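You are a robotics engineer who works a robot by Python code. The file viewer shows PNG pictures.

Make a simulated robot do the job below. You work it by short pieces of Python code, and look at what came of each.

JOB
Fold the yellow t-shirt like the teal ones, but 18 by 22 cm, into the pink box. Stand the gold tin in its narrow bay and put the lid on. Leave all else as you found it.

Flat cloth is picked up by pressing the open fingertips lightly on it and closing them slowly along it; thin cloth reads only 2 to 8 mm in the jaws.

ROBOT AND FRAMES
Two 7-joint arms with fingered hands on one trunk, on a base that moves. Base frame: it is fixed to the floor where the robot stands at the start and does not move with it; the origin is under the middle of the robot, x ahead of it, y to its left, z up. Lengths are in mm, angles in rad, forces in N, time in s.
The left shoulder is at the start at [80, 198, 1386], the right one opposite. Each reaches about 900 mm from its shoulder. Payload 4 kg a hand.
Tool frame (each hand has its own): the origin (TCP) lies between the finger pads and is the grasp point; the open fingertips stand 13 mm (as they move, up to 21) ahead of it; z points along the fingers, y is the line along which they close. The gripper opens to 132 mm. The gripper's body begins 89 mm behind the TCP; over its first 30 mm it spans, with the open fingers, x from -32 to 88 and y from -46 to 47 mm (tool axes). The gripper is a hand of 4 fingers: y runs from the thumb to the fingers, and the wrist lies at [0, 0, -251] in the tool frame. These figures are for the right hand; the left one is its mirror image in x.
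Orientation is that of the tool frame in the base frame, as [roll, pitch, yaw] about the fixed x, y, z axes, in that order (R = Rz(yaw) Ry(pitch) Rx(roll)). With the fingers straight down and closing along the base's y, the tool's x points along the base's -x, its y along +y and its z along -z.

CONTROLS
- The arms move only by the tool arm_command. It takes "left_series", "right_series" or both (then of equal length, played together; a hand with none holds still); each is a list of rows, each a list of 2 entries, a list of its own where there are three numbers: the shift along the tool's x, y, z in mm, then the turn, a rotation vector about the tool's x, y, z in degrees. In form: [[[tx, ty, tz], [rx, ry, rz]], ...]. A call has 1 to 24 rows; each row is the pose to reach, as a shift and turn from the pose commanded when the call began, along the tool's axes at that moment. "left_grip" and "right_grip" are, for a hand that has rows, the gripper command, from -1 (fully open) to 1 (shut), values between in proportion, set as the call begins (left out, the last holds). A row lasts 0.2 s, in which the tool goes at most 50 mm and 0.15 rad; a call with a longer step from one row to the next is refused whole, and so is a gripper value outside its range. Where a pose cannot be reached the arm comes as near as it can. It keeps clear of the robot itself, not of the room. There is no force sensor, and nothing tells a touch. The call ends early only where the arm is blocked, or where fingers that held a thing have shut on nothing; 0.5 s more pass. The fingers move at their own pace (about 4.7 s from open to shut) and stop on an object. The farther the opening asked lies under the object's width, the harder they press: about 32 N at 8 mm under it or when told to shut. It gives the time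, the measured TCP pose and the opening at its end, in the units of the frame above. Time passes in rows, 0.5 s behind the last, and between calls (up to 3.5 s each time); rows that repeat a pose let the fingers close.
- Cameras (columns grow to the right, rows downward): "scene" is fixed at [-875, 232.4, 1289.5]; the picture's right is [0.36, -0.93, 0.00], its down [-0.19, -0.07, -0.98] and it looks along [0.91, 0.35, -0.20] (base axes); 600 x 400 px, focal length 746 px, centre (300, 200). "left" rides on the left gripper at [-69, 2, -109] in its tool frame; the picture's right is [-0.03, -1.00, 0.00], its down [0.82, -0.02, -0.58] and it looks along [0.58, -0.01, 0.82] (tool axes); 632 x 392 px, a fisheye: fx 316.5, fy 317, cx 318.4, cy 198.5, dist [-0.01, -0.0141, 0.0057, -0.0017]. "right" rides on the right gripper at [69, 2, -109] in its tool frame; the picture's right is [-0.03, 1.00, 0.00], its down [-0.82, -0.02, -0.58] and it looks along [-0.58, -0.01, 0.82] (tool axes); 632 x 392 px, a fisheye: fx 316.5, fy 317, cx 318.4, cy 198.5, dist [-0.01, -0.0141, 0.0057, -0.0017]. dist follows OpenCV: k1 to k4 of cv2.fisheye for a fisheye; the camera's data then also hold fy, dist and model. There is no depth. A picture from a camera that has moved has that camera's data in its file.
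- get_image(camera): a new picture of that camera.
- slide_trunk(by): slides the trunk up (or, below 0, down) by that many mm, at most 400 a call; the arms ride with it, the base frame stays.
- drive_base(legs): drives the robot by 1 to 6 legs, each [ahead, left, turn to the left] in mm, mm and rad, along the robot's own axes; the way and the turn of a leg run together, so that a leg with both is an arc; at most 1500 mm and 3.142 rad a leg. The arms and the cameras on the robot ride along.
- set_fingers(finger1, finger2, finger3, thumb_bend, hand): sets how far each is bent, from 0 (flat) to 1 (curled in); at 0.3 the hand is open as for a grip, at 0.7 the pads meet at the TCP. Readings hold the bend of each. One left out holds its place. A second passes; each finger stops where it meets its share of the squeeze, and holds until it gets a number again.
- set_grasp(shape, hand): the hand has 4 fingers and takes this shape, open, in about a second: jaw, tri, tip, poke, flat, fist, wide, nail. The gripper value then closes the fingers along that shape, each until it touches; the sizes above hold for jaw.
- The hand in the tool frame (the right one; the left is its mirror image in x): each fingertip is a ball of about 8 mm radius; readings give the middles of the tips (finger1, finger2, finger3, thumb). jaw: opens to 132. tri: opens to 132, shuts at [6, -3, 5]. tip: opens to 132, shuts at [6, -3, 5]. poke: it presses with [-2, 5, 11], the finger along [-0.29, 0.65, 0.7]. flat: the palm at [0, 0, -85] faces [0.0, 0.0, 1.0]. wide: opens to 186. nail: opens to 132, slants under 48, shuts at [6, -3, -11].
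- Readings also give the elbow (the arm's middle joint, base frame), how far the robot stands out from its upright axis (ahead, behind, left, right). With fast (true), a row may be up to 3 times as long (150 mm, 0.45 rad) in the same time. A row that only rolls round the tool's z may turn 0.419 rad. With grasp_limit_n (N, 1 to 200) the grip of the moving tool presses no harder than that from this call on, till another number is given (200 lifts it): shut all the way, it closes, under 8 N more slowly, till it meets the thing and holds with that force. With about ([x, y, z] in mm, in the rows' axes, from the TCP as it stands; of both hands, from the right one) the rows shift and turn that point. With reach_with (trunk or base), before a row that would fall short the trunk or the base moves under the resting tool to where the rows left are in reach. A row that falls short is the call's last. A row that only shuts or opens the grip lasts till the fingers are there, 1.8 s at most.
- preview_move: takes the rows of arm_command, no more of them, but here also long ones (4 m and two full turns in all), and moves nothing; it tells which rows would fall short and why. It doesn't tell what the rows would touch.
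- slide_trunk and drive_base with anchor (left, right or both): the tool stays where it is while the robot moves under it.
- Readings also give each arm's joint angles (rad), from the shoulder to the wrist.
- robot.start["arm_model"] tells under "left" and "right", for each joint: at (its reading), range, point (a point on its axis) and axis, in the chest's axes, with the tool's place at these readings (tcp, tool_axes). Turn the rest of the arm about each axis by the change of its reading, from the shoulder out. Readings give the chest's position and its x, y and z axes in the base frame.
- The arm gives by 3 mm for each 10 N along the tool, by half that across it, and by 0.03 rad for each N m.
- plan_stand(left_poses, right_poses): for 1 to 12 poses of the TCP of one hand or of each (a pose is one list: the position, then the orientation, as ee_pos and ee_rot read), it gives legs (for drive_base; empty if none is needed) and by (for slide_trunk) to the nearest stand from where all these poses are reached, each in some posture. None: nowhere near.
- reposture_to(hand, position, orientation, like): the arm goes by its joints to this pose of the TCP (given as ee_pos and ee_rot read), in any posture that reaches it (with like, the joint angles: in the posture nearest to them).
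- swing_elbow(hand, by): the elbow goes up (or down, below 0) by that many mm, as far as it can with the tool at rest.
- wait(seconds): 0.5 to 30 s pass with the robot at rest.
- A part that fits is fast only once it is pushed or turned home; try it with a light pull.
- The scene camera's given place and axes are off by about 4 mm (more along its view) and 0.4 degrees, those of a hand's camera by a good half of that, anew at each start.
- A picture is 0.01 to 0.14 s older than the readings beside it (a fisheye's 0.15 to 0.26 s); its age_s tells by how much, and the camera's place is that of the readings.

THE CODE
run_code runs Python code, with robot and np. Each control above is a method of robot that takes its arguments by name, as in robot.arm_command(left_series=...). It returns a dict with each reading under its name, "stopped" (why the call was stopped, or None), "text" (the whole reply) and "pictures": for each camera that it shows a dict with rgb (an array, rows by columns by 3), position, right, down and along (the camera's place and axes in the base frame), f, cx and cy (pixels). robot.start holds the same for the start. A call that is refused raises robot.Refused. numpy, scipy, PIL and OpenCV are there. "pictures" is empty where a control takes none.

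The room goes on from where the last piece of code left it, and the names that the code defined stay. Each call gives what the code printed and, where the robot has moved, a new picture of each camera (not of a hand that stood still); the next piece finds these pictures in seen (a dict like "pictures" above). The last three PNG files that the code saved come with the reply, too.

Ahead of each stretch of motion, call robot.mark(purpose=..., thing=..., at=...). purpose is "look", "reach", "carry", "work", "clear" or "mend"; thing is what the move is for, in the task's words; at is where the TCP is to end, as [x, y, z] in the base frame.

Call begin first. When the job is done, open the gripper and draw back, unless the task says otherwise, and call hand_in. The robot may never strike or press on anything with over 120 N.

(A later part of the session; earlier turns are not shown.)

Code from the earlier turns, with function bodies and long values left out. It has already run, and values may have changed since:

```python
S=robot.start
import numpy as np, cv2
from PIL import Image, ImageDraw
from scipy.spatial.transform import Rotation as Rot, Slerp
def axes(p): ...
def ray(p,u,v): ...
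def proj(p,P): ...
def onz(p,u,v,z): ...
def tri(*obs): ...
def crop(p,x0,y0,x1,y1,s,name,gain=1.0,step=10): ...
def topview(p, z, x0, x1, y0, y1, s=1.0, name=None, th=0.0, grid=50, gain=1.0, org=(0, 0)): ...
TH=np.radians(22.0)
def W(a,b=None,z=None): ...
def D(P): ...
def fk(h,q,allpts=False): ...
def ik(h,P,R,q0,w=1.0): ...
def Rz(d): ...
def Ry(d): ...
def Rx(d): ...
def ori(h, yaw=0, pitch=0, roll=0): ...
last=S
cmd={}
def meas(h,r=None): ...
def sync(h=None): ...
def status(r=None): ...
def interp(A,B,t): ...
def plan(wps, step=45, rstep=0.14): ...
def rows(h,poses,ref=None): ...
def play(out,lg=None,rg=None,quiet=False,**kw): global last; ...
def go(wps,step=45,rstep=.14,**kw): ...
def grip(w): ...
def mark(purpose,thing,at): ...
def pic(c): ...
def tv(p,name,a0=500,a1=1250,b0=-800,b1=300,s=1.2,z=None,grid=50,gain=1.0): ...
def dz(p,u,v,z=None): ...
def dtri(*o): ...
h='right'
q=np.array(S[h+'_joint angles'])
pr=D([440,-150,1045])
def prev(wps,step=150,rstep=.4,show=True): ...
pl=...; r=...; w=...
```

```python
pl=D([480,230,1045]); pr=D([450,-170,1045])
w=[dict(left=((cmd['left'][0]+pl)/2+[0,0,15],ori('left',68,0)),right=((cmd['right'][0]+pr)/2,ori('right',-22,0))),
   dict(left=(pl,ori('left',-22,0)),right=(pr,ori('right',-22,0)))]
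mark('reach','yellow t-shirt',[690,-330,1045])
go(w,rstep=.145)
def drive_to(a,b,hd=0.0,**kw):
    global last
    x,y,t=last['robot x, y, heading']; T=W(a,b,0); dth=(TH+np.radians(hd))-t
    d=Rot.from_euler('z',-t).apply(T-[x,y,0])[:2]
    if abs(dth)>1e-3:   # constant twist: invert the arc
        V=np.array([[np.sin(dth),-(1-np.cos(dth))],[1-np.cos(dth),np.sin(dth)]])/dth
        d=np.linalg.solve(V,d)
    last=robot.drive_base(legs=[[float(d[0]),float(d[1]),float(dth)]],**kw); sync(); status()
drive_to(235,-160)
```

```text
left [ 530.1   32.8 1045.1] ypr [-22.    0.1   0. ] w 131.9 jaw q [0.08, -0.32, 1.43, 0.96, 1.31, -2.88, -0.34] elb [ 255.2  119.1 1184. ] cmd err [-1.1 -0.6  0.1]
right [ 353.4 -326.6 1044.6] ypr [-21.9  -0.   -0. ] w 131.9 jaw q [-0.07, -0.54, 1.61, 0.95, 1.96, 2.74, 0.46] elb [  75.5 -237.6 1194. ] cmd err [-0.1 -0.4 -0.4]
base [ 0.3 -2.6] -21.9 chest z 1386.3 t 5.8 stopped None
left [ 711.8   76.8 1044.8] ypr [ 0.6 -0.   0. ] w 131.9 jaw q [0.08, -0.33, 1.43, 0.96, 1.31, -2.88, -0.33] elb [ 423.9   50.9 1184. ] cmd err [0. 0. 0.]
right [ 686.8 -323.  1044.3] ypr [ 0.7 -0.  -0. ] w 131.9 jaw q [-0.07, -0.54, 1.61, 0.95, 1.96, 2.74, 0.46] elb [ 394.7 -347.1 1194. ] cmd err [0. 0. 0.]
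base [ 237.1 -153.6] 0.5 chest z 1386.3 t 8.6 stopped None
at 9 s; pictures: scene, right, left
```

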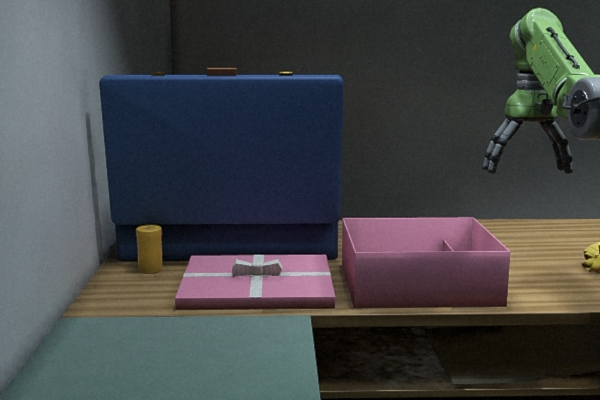

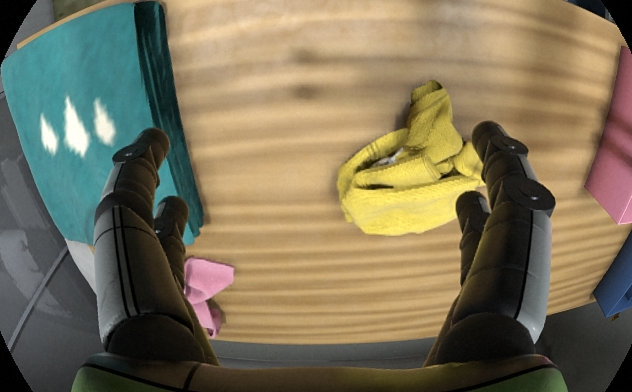

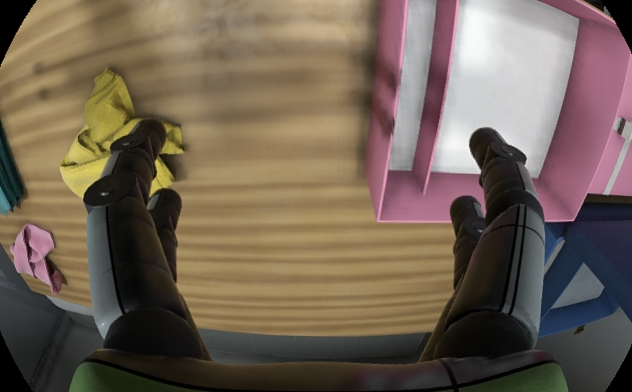

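```python
r1,l1,sc1=seen['right'],seen['left'],seen['scene']
tv(r1,'a.png',550,1300,-900,200,1.2)
tv(l1,'b.png',550,1300,-500,600,1.2)
crop(r1,325,70,505,250,7,'c.png',1.0)
```

```text
at 9 s; pictures: a.png, b.png, c.png
```

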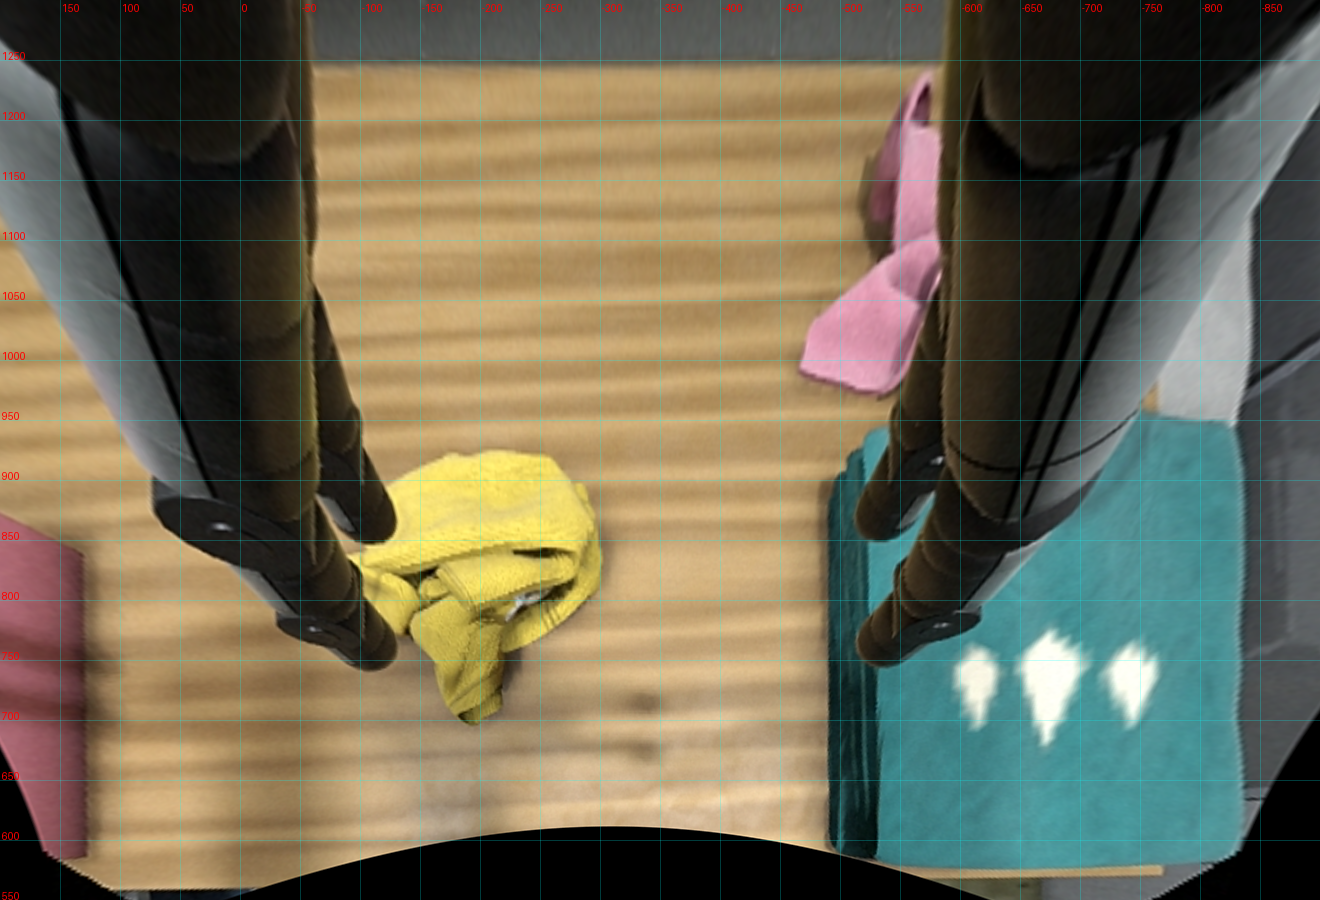

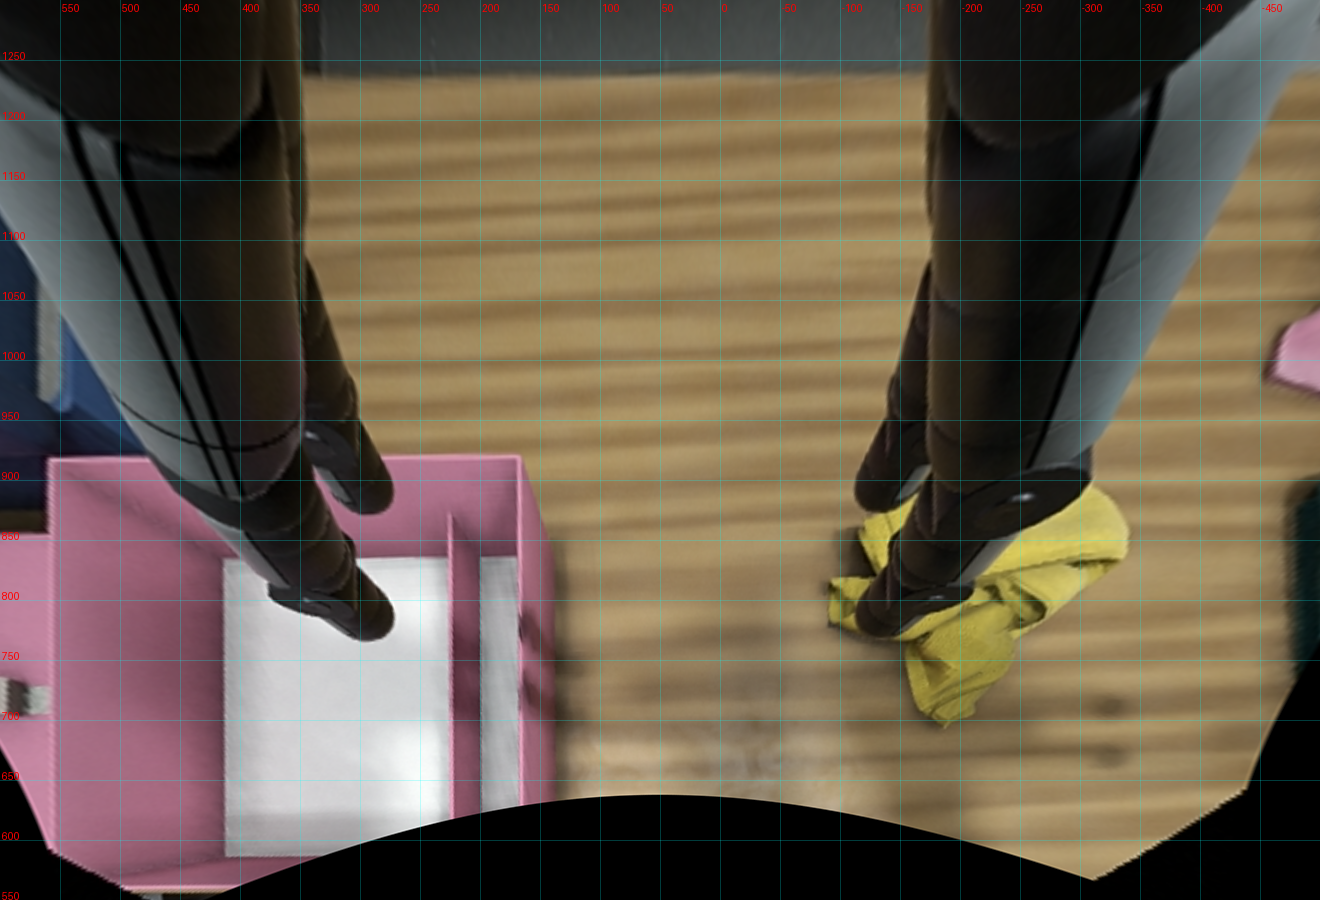

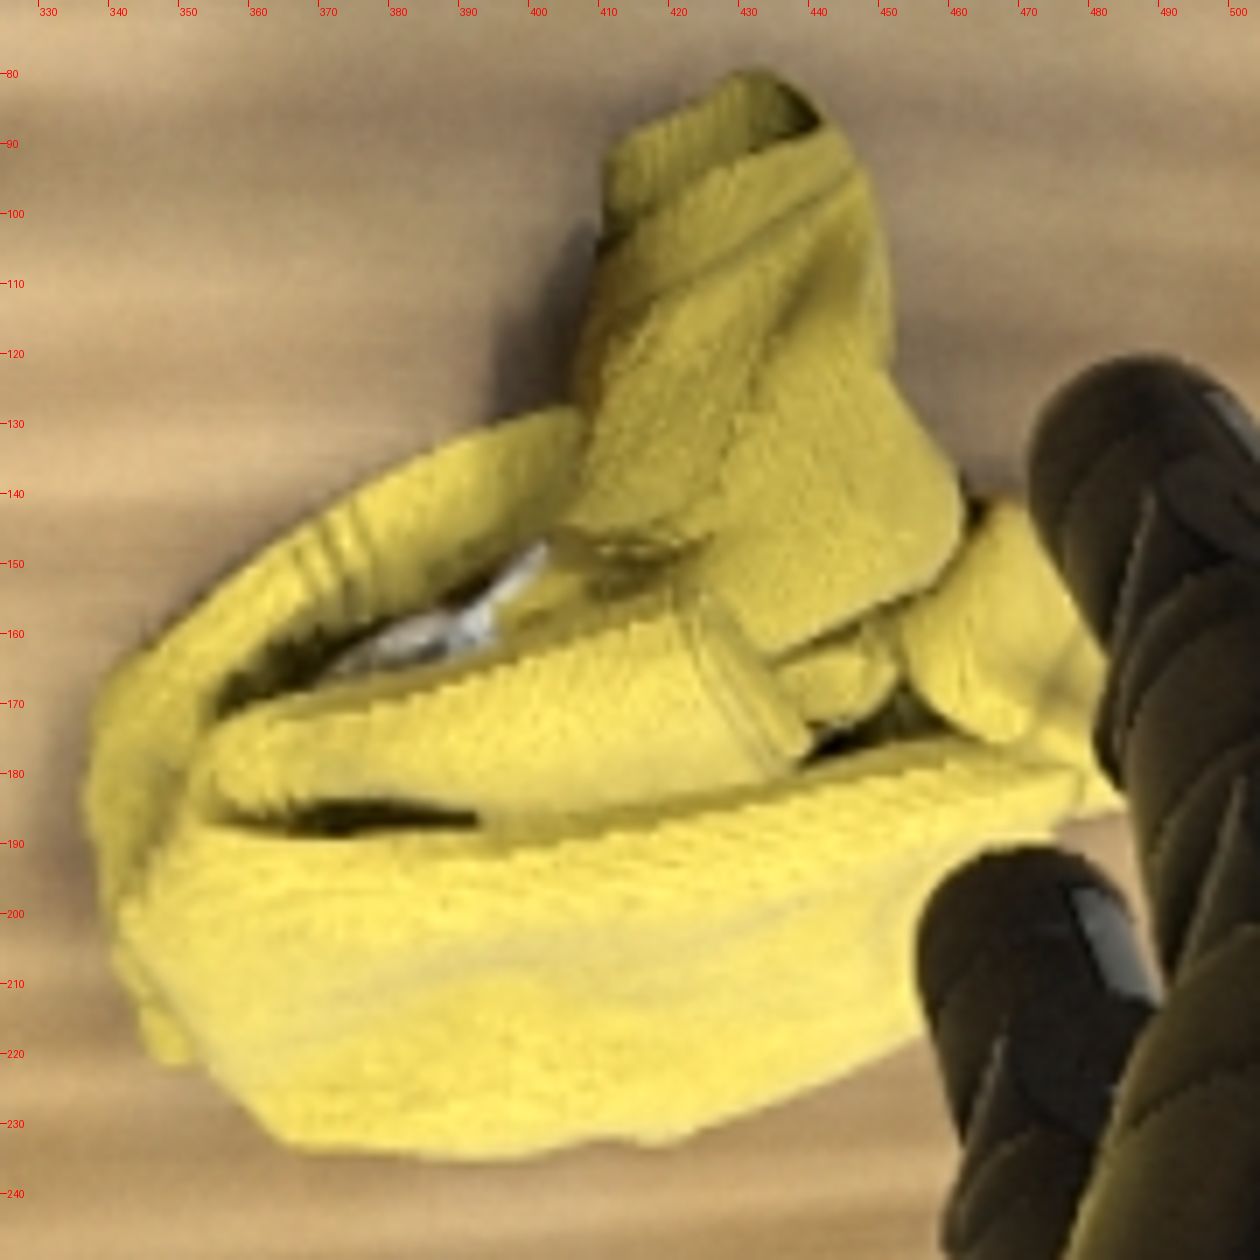

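```python
crop(r1,0,0,250,280,4,'a.png',1.0)
crop(l1,50,55,200,210,7,'b.png',1.0)
# knots
def knot(p,u,v,r=7):
    g=cv2.GaussianBlur(p['rgb'].astype(np.float32).mean(2),(0,0),1.5); g=g-cv2.GaussianBlur(g,(0,0),8)
    w=g[v-r:v+r+1,u-r:u+r+1]; w=np.clip(-w-0.5*(-w).max(),0,None); yy,xx=np.mgrid[-r:r+1,-r:r+1]
    return u+(w*xx).sum()/w.sum(),v+(w*yy).sum()/w.sum()
for a,b in(((304,56),(40,67)),((305,92),(44,94))):
    ka,kb=knot(r1,*a),knot(l1,*b); print(ka,kb,dtri((r1,*ka),(l1,*kb)))
print('sleeve tip',dtri((r1,432,80),(l1,109,67)))
print('box far right rim',dtri((r1,621,224),(l1,377,220)),dtri((sc1,472.8,217),(l1,377,220)))
print('box far left rim',dtri((sc1,342.5,217.8),(l1,573,220)))
ZD=805.
tv(r1,'c.png',550,1000,-850,-450,2.5,z=855)
```

```text
(np.float64(304.435942349164), np.float64(58.438085003885504)) (np.float64(39.57043764338962), np.float64(69.84209491371577)) (array([ 675.8, -337.7,  799.5]), [1.9, 1.9])
(np.float64(304.7511566218672), np.float64(91.72740741133269)) (np.float64(43.40637631651415), np.float64(93.99166228278007)) (array([ 714.8, -338.4,  800.9]), [1.8, 1.8])
sleeve tip (array([ 697. , -190.9,  801.4]), [1.5, 1.5])
box far right rim (array([834.9, 138.2, 917.8]), [1.8, 1.8]) (array([834.1, 143. , 921.6]), [6.4, 6.4])
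box far left rim (array([841. , 424.8, 915.4]), [8.0, 8.0])
at 9 s; pictures: a.png, b.png, c.png
```

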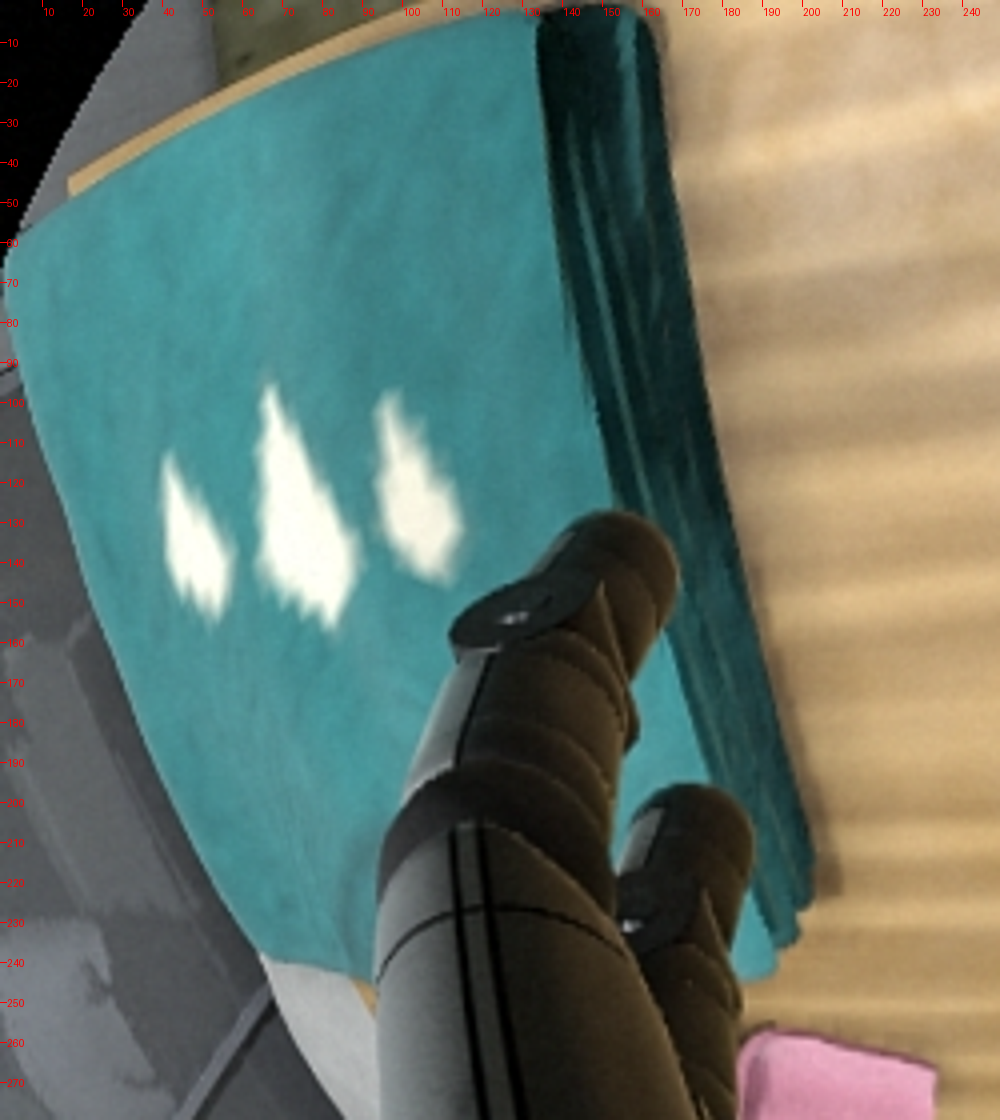

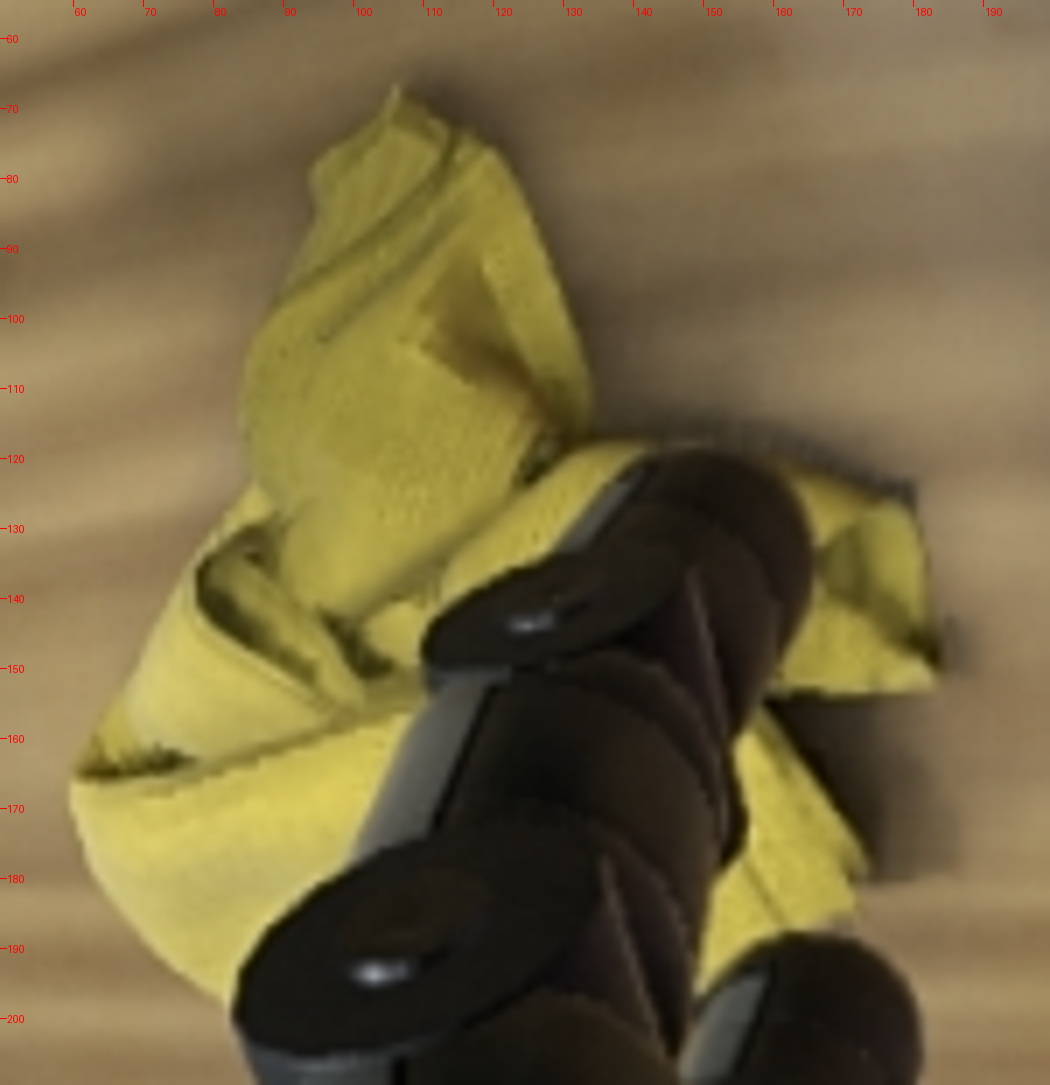

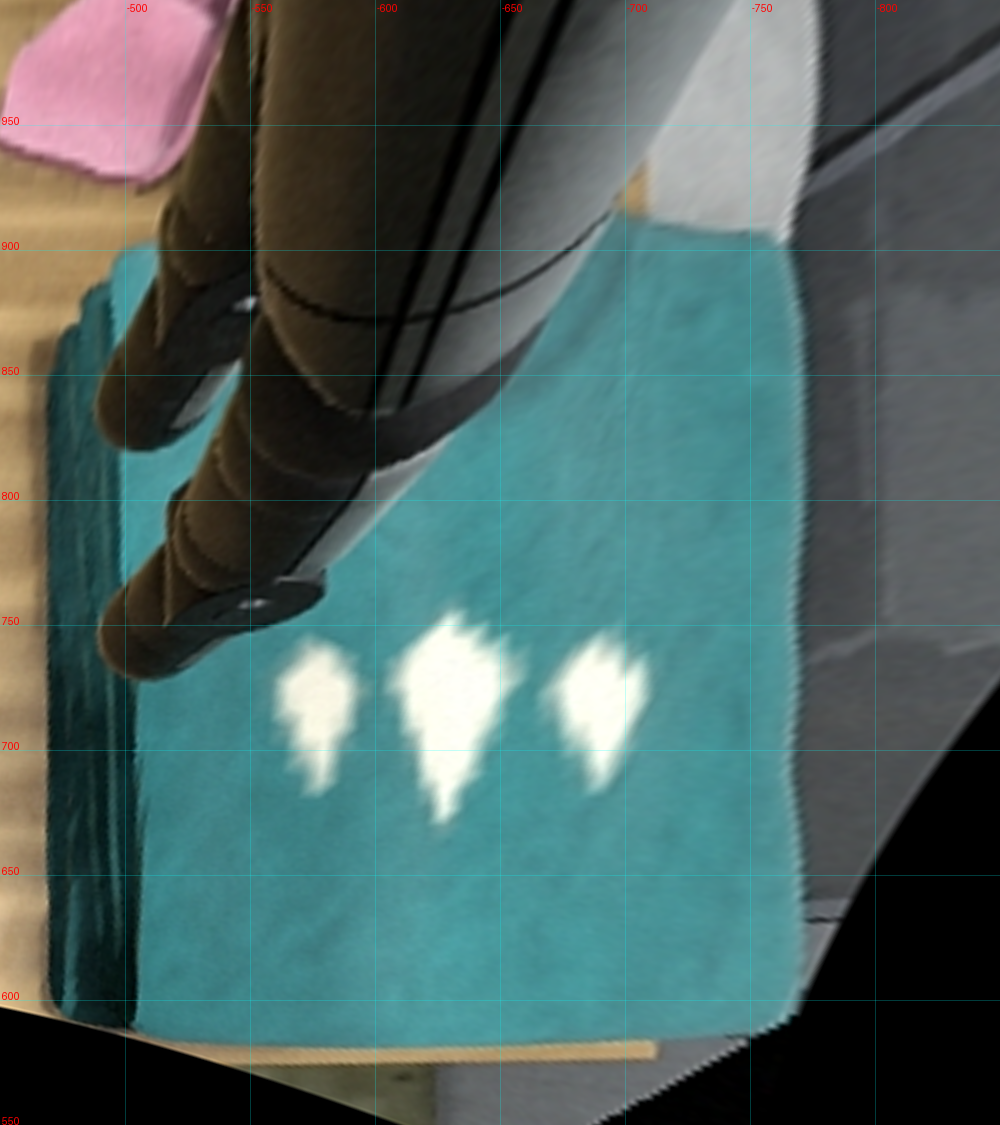

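```python
ZD=803.
w=[dict(right=([730,-200,955],ori('right',0,0)),left=([780,-10,975],ori('left',-65,0)))]
prev(w)
mark('reach','yellow t-shirt',[730,-200,955])
go(w)
r2,l2=pic('right'),pic('left')
def up(p,name,s=2,gain=1.0,rot=True):
    a=np.clip(255*(p['rgb']/255.)**(1/gain),0,255).astype(np.uint8)
    Image.fromarray(a).resize((a.shape[1]*s,a.shape[0]*s),Image.BICUBIC).save(name)
crop(r2,170,40,470,300,4,'a.png')
crop(l2,150,20,480,300,4,'b.png')
```

```text
3 rows: every row is in reach
left [779.6  -9.3 974.9] ypr [-64.8  -0.2  -0.1] w 131.9 jaw q [-0.12, 0.04, 0.97, 0.91, 0.97, -2.49, -1.62] elb [ 480.5   22.7 1157. ] cmd err [-0.4  0.7 -0.1]
right [ 729.6 -200.   955.3] ypr [ 0.1 -0.   0.1] w 131.9 jaw q [-0.35, -0.15, 1.14, 0.87, 2.26, 2.37, 1.04] elb [ 443.5 -306.5 1155. ] cmd err [-0.4  0.   0.3]
base [ 237.  -153.7] 0.5 chest z 1382.4 t 11.4 stopped None
at 11 s; pictures: scene, right, left, a.png, b.png
```

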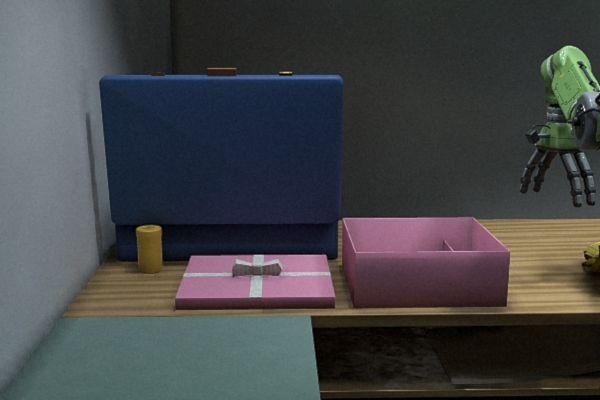

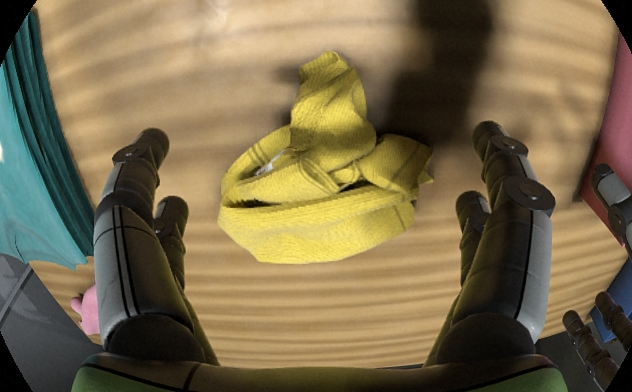

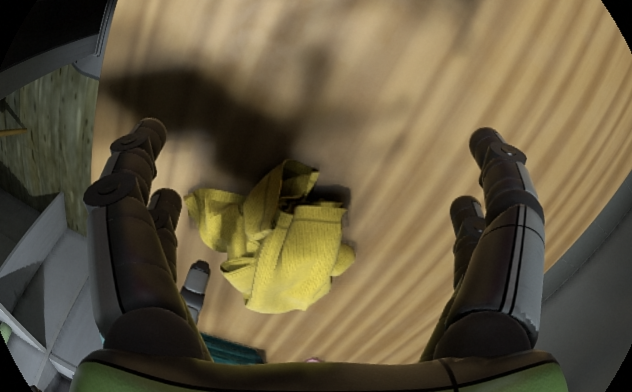

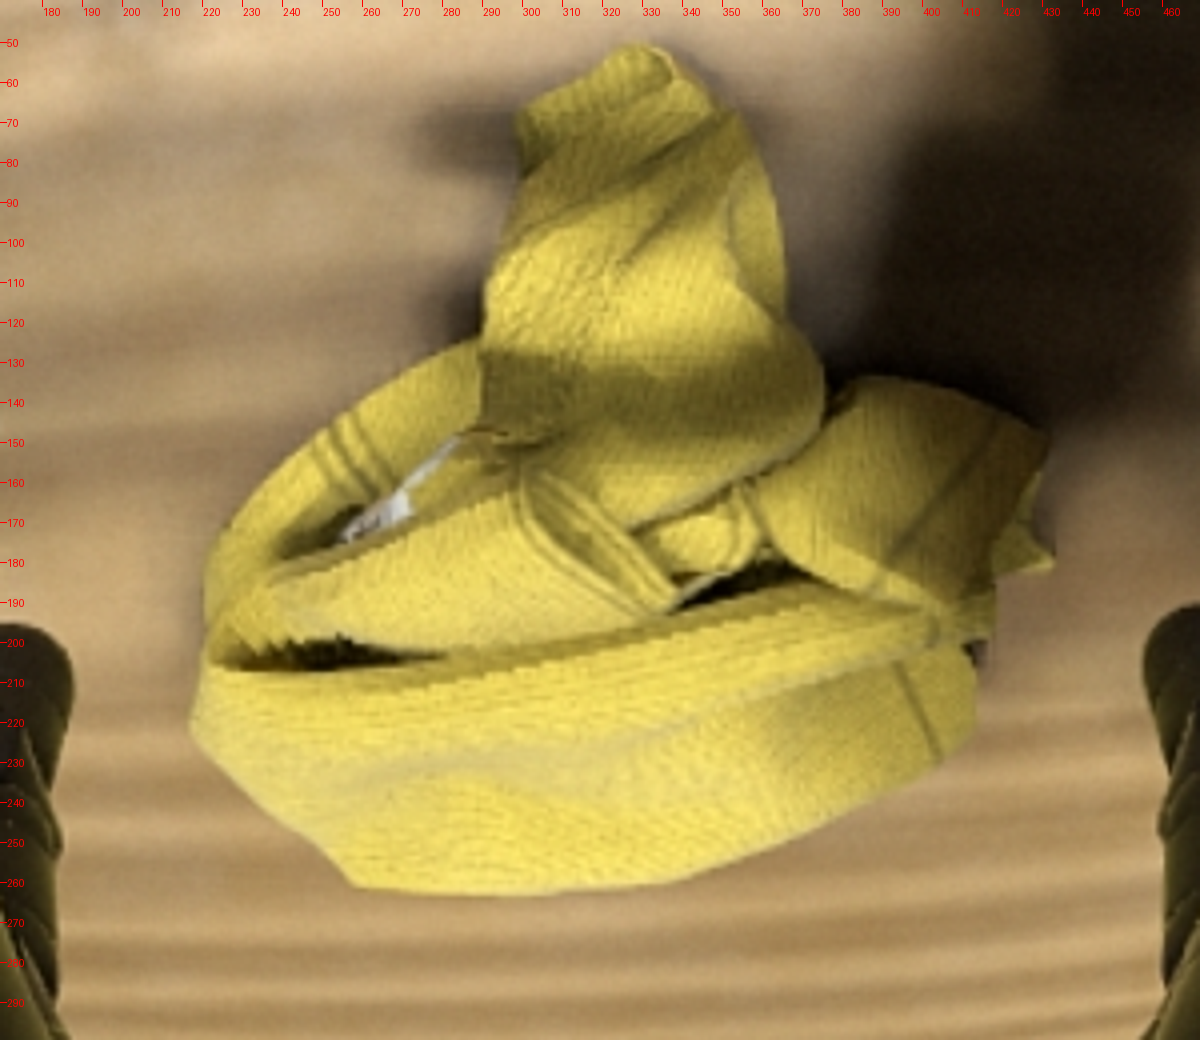

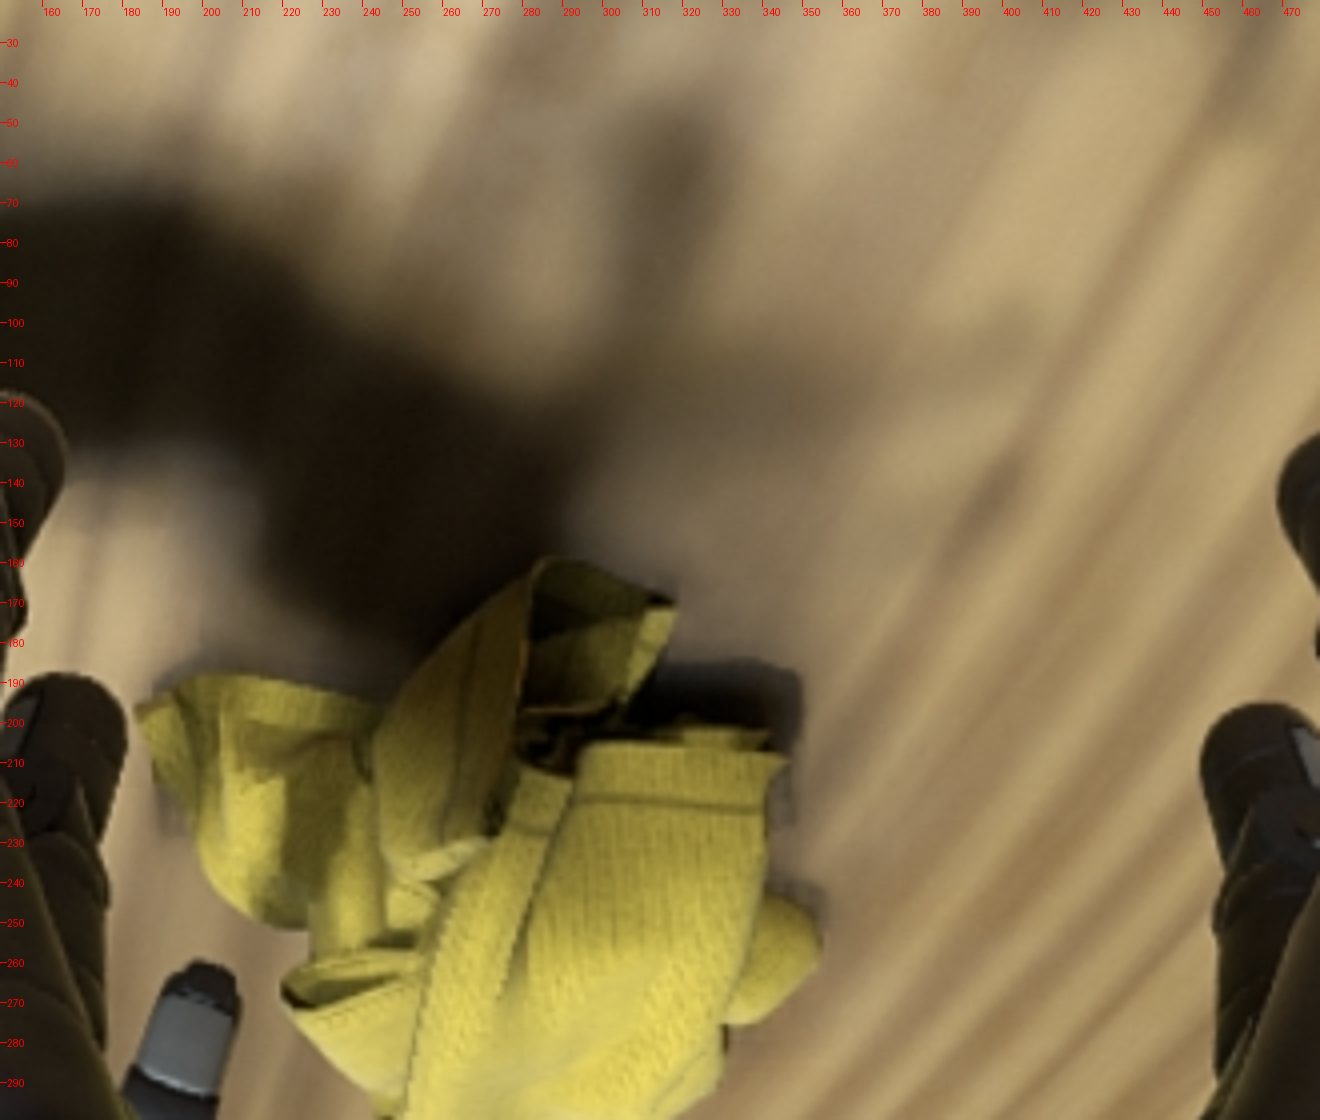

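```python
print('B near corner',dtri((r2,431.5,149),(l2,285,159),(l1,179,125)))
print('B low tip',dtri((r2,433,180),(l2,318.5,170.5),(l1,183.5,152)))
print('A tip',dtri((r2,329,51),(l2,184,197),(r1,432,79.5),(l1,106.5,67.5)))
print('collar',dtri((r2,299,158),(l2,220,267),(r1,421,155),(l1,78,137)))
print('hem',dtri((r2,405,229),(l2,341,222)))
tv(r2,'a.png',660,960,-340,-40,3.5,z=825,grid=20)
tv(l2,'b.png',660,960,-340,-40,3.5,z=825,grid=20)
crop(r2,0,150,130,330,6,'c.png',1.1)
```

```text
B near corner (array([784.2, -94.5, 806.5]), [2.5, 0.6, 2.4])
B low tip (array([817.6, -89.8, 812.2]), [0.4, 2.0, 2.2])
A tip (array([ 696.9, -191.2,  804.6]), [2.0, 0.7, 0.9, 2.2])
collar (array([ 764.6, -214.7,  864.1]), [0.7, 2.0, 1.3, 1.5])
hem (array([ 858.9, -118.4,  836.4]), [0.4, 0.4])
at 11 s; pictures: a.png, b.png, c.png
```

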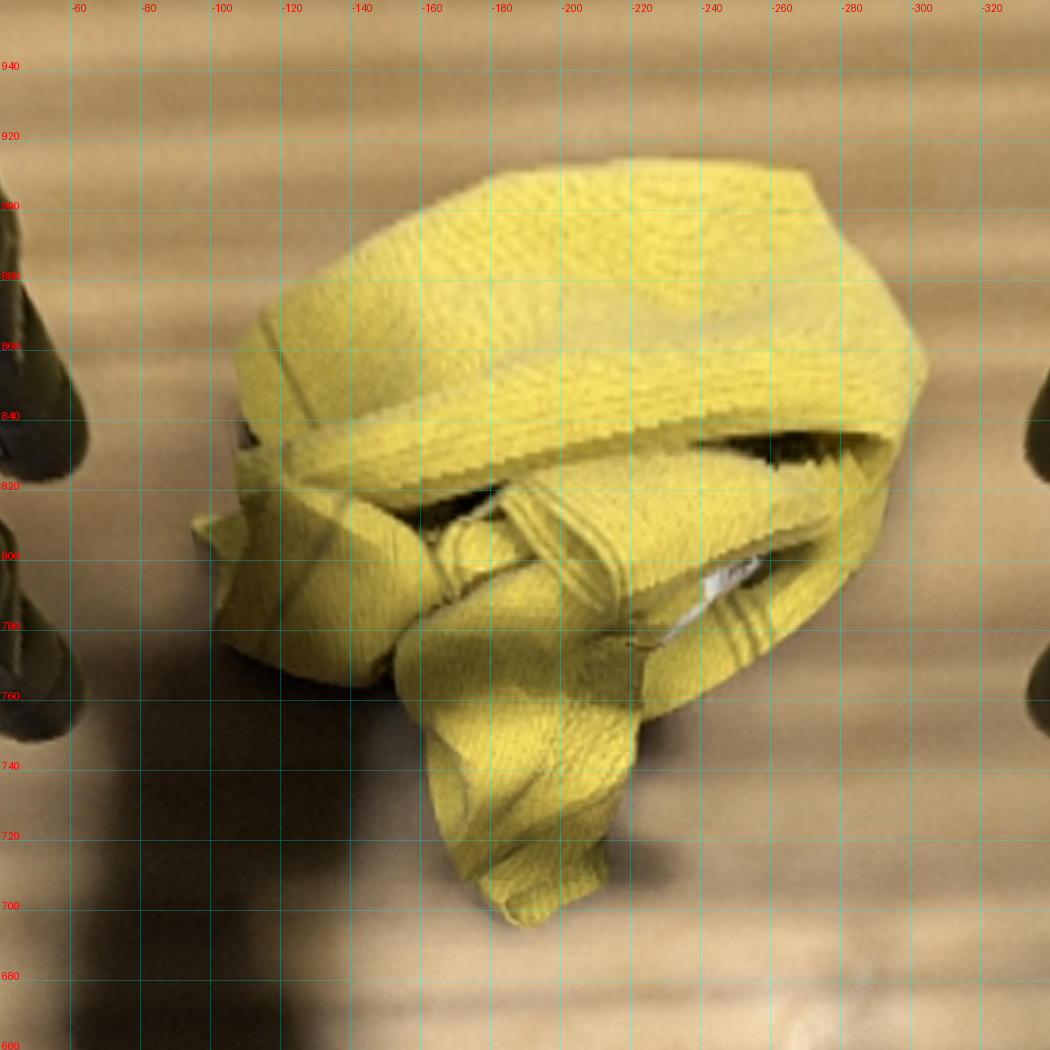

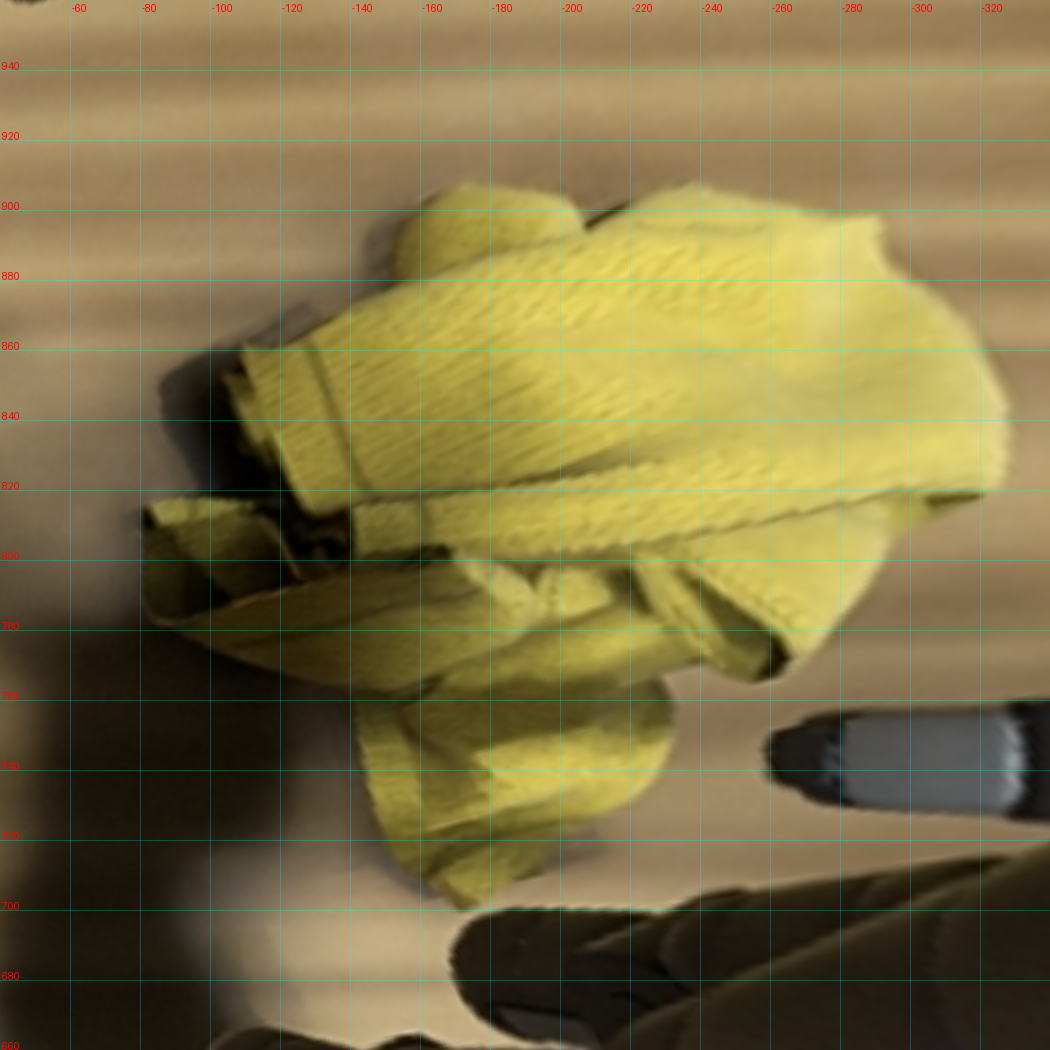

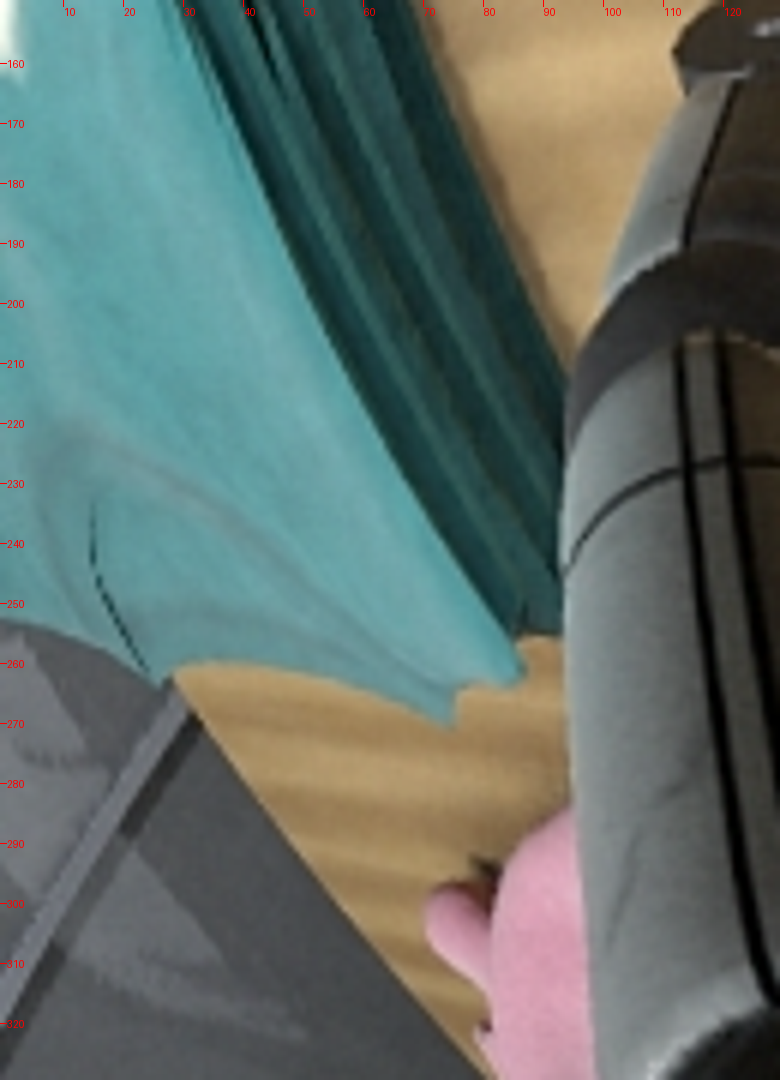

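```python
def tips(h,r=None):
    r=r or last; p,R=meas(h,r); return p+np.array(r[h+'_fingertips'])@R.T
w=[dict(right=([712,-190,880],ori('right',0,10)),left=([795,-45,925],ori('left',-100,12)),step=30),
   dict(right=([720,-188,830],ori('right',0,10)),left=([792,-62,900],ori('left',-112,15)),step=15)]
prev(w)
mark('reach','yellow t-shirt',[720,-188,830])
go(w,lg=grip(40),rg=grip(76))
print(last['right_fingertips'],last['left_fingertips']); print(tips('right'),tips('left'))
r3,l3=pic('right'),pic('left')
up(r3,'a.png');up(l3,'b.png',gain=1.3)
```

```text
7 rows: every row is in reach
left [791.5 -61.7 900.2] ypr [-111.9   14.7    0.2] w 38.4 jaw q [-0.1, 0.28, 0.56, 0.89, 1.05, -2.24, -2.59] elb [ 505.9   24.2 1135. ] cmd err [-0.5  0.3  0.2]
right [ 718.5 -188.4  830.7] ypr [ 0.1  9.7 -0.2] w 75.7 jaw q [-0.42, -0.2, 0.77, 1.07, 2.51, 1.79, 1.45] elb [ 395.  -317.1 1096. ] cmd err [-1.5 -0.4  0.7]
base [ 237.  -153.7] 0.5 chest z 1382.4 t 13.7 stopped None
[[18.2, 46.4, 5.4], [-18.1, 46.7, 4.8], [-18.2, -46.5, 5.3], [18.4, -45.2, 5.3]] [[-17.8, 27.1, 4.6], [17.3, 27.5, 5.0], [18.5, -26.7, 5.0], [-18.5, -27.1, 5.1]]
[[ 701.5 -142.   822.2]
 [ 737.2 -141.7  828.8]
 [ 737.4 -234.9  828.7]
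 [ 701.3 -233.6  822.5]] [[772.4 -36.7 891.1]
 [759.3 -68.2 899.7]
 [809.2 -89.4 900.2]
 [822.9 -56.4 890.7]]
at 14 s; pictures: scene, right, left, a.png, b.png
```

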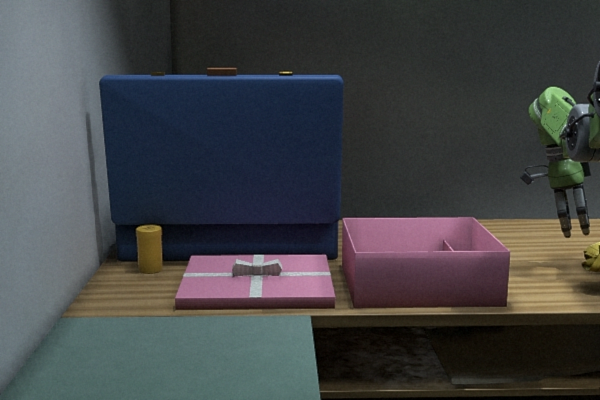

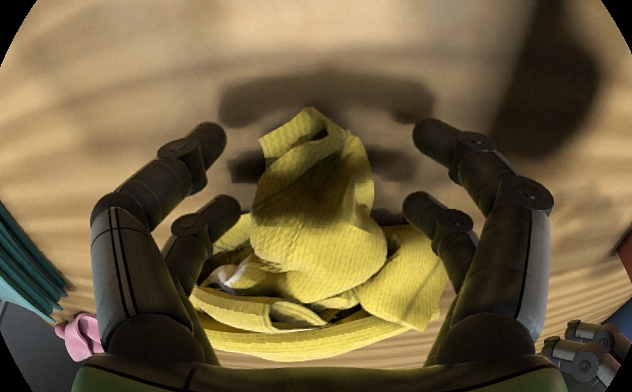

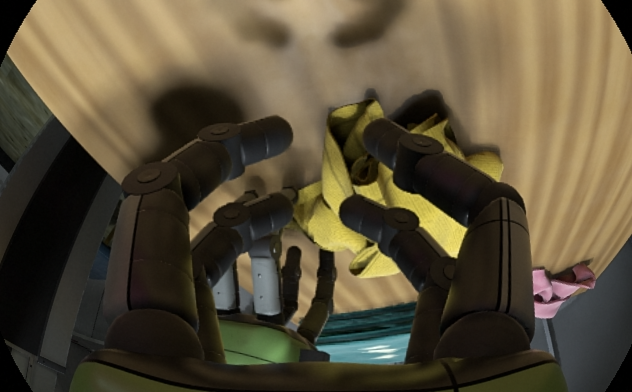

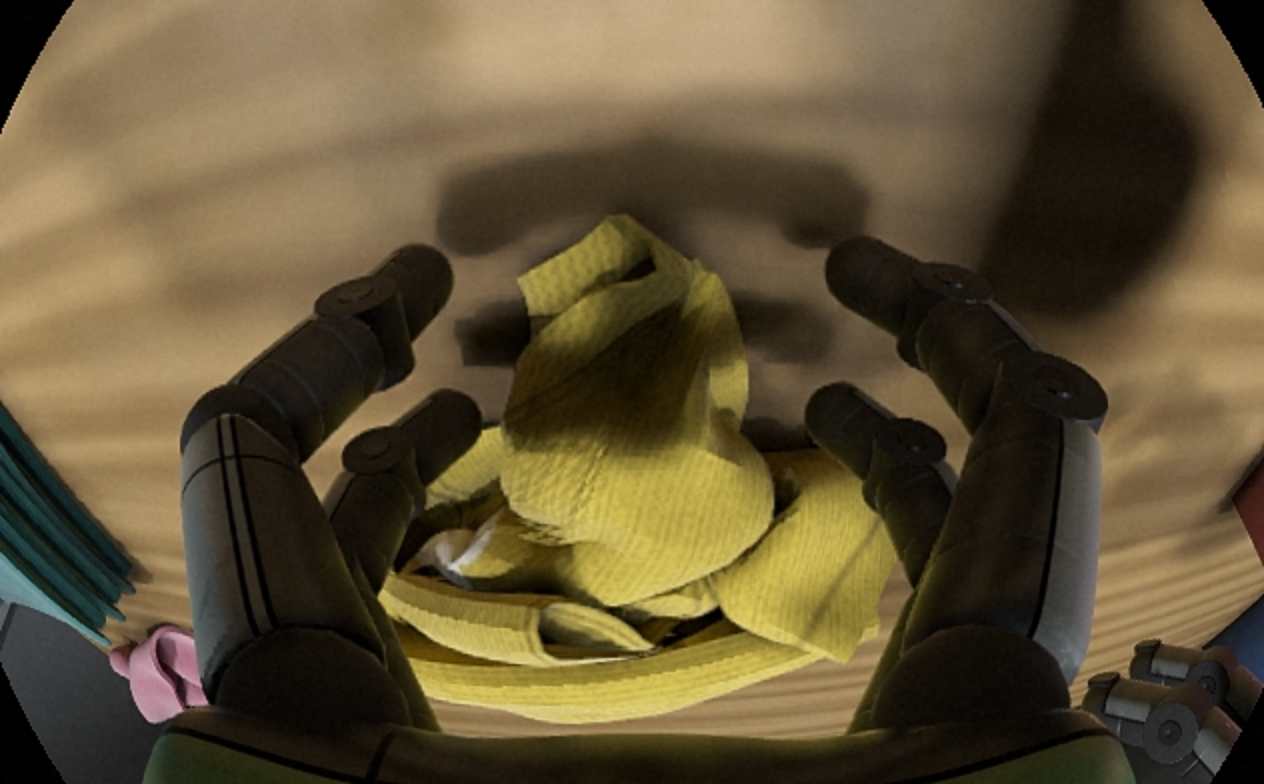

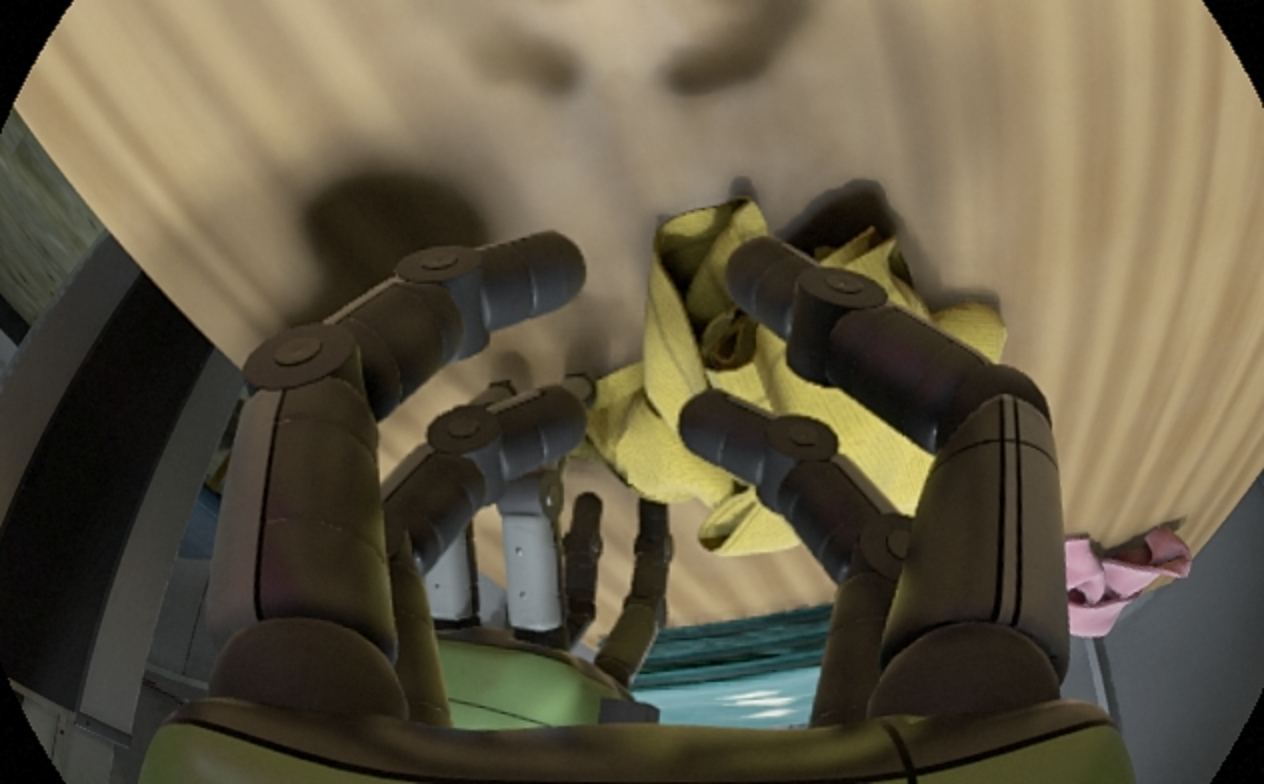

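```python
crop(l3,290,80,510,290,6,'a.png',1.4)
crop(r3,240,200,460,370,6,'b.png',1.1)
print('A tip',dtri((r2,329,51),(r3,309,107),(r1,432,79.5),(l1,106.5,67.5)))
print('B near corner',dtri((r2,431.5,149),(l2,285,159),(l3,331,111)))
print('B low tip',dtri((r2,433,180),(l2,318.5,170.5),(l3,376,99.5)))
print('B top',dtri((l2,278,197),(l3,352,196),(r2,404,192),(r3,423,330)))
```

```text
A tip (array([ 696.7, -191.4,  805.2]), [2.2, 0.3, 1.0, 1.8])
B near corner (array([786.9, -93.8, 804.2]), [1.2, 2.7, 1.9])
B low tip (array([819.6, -88.9, 810.1]), [0.6, 0.7, 1.1])
B top (array([ 794.8, -124.8,  856. ]), [17.2, 4.6, 9.4, 11.0])
at 14 s; pictures: a.png, b.png
```

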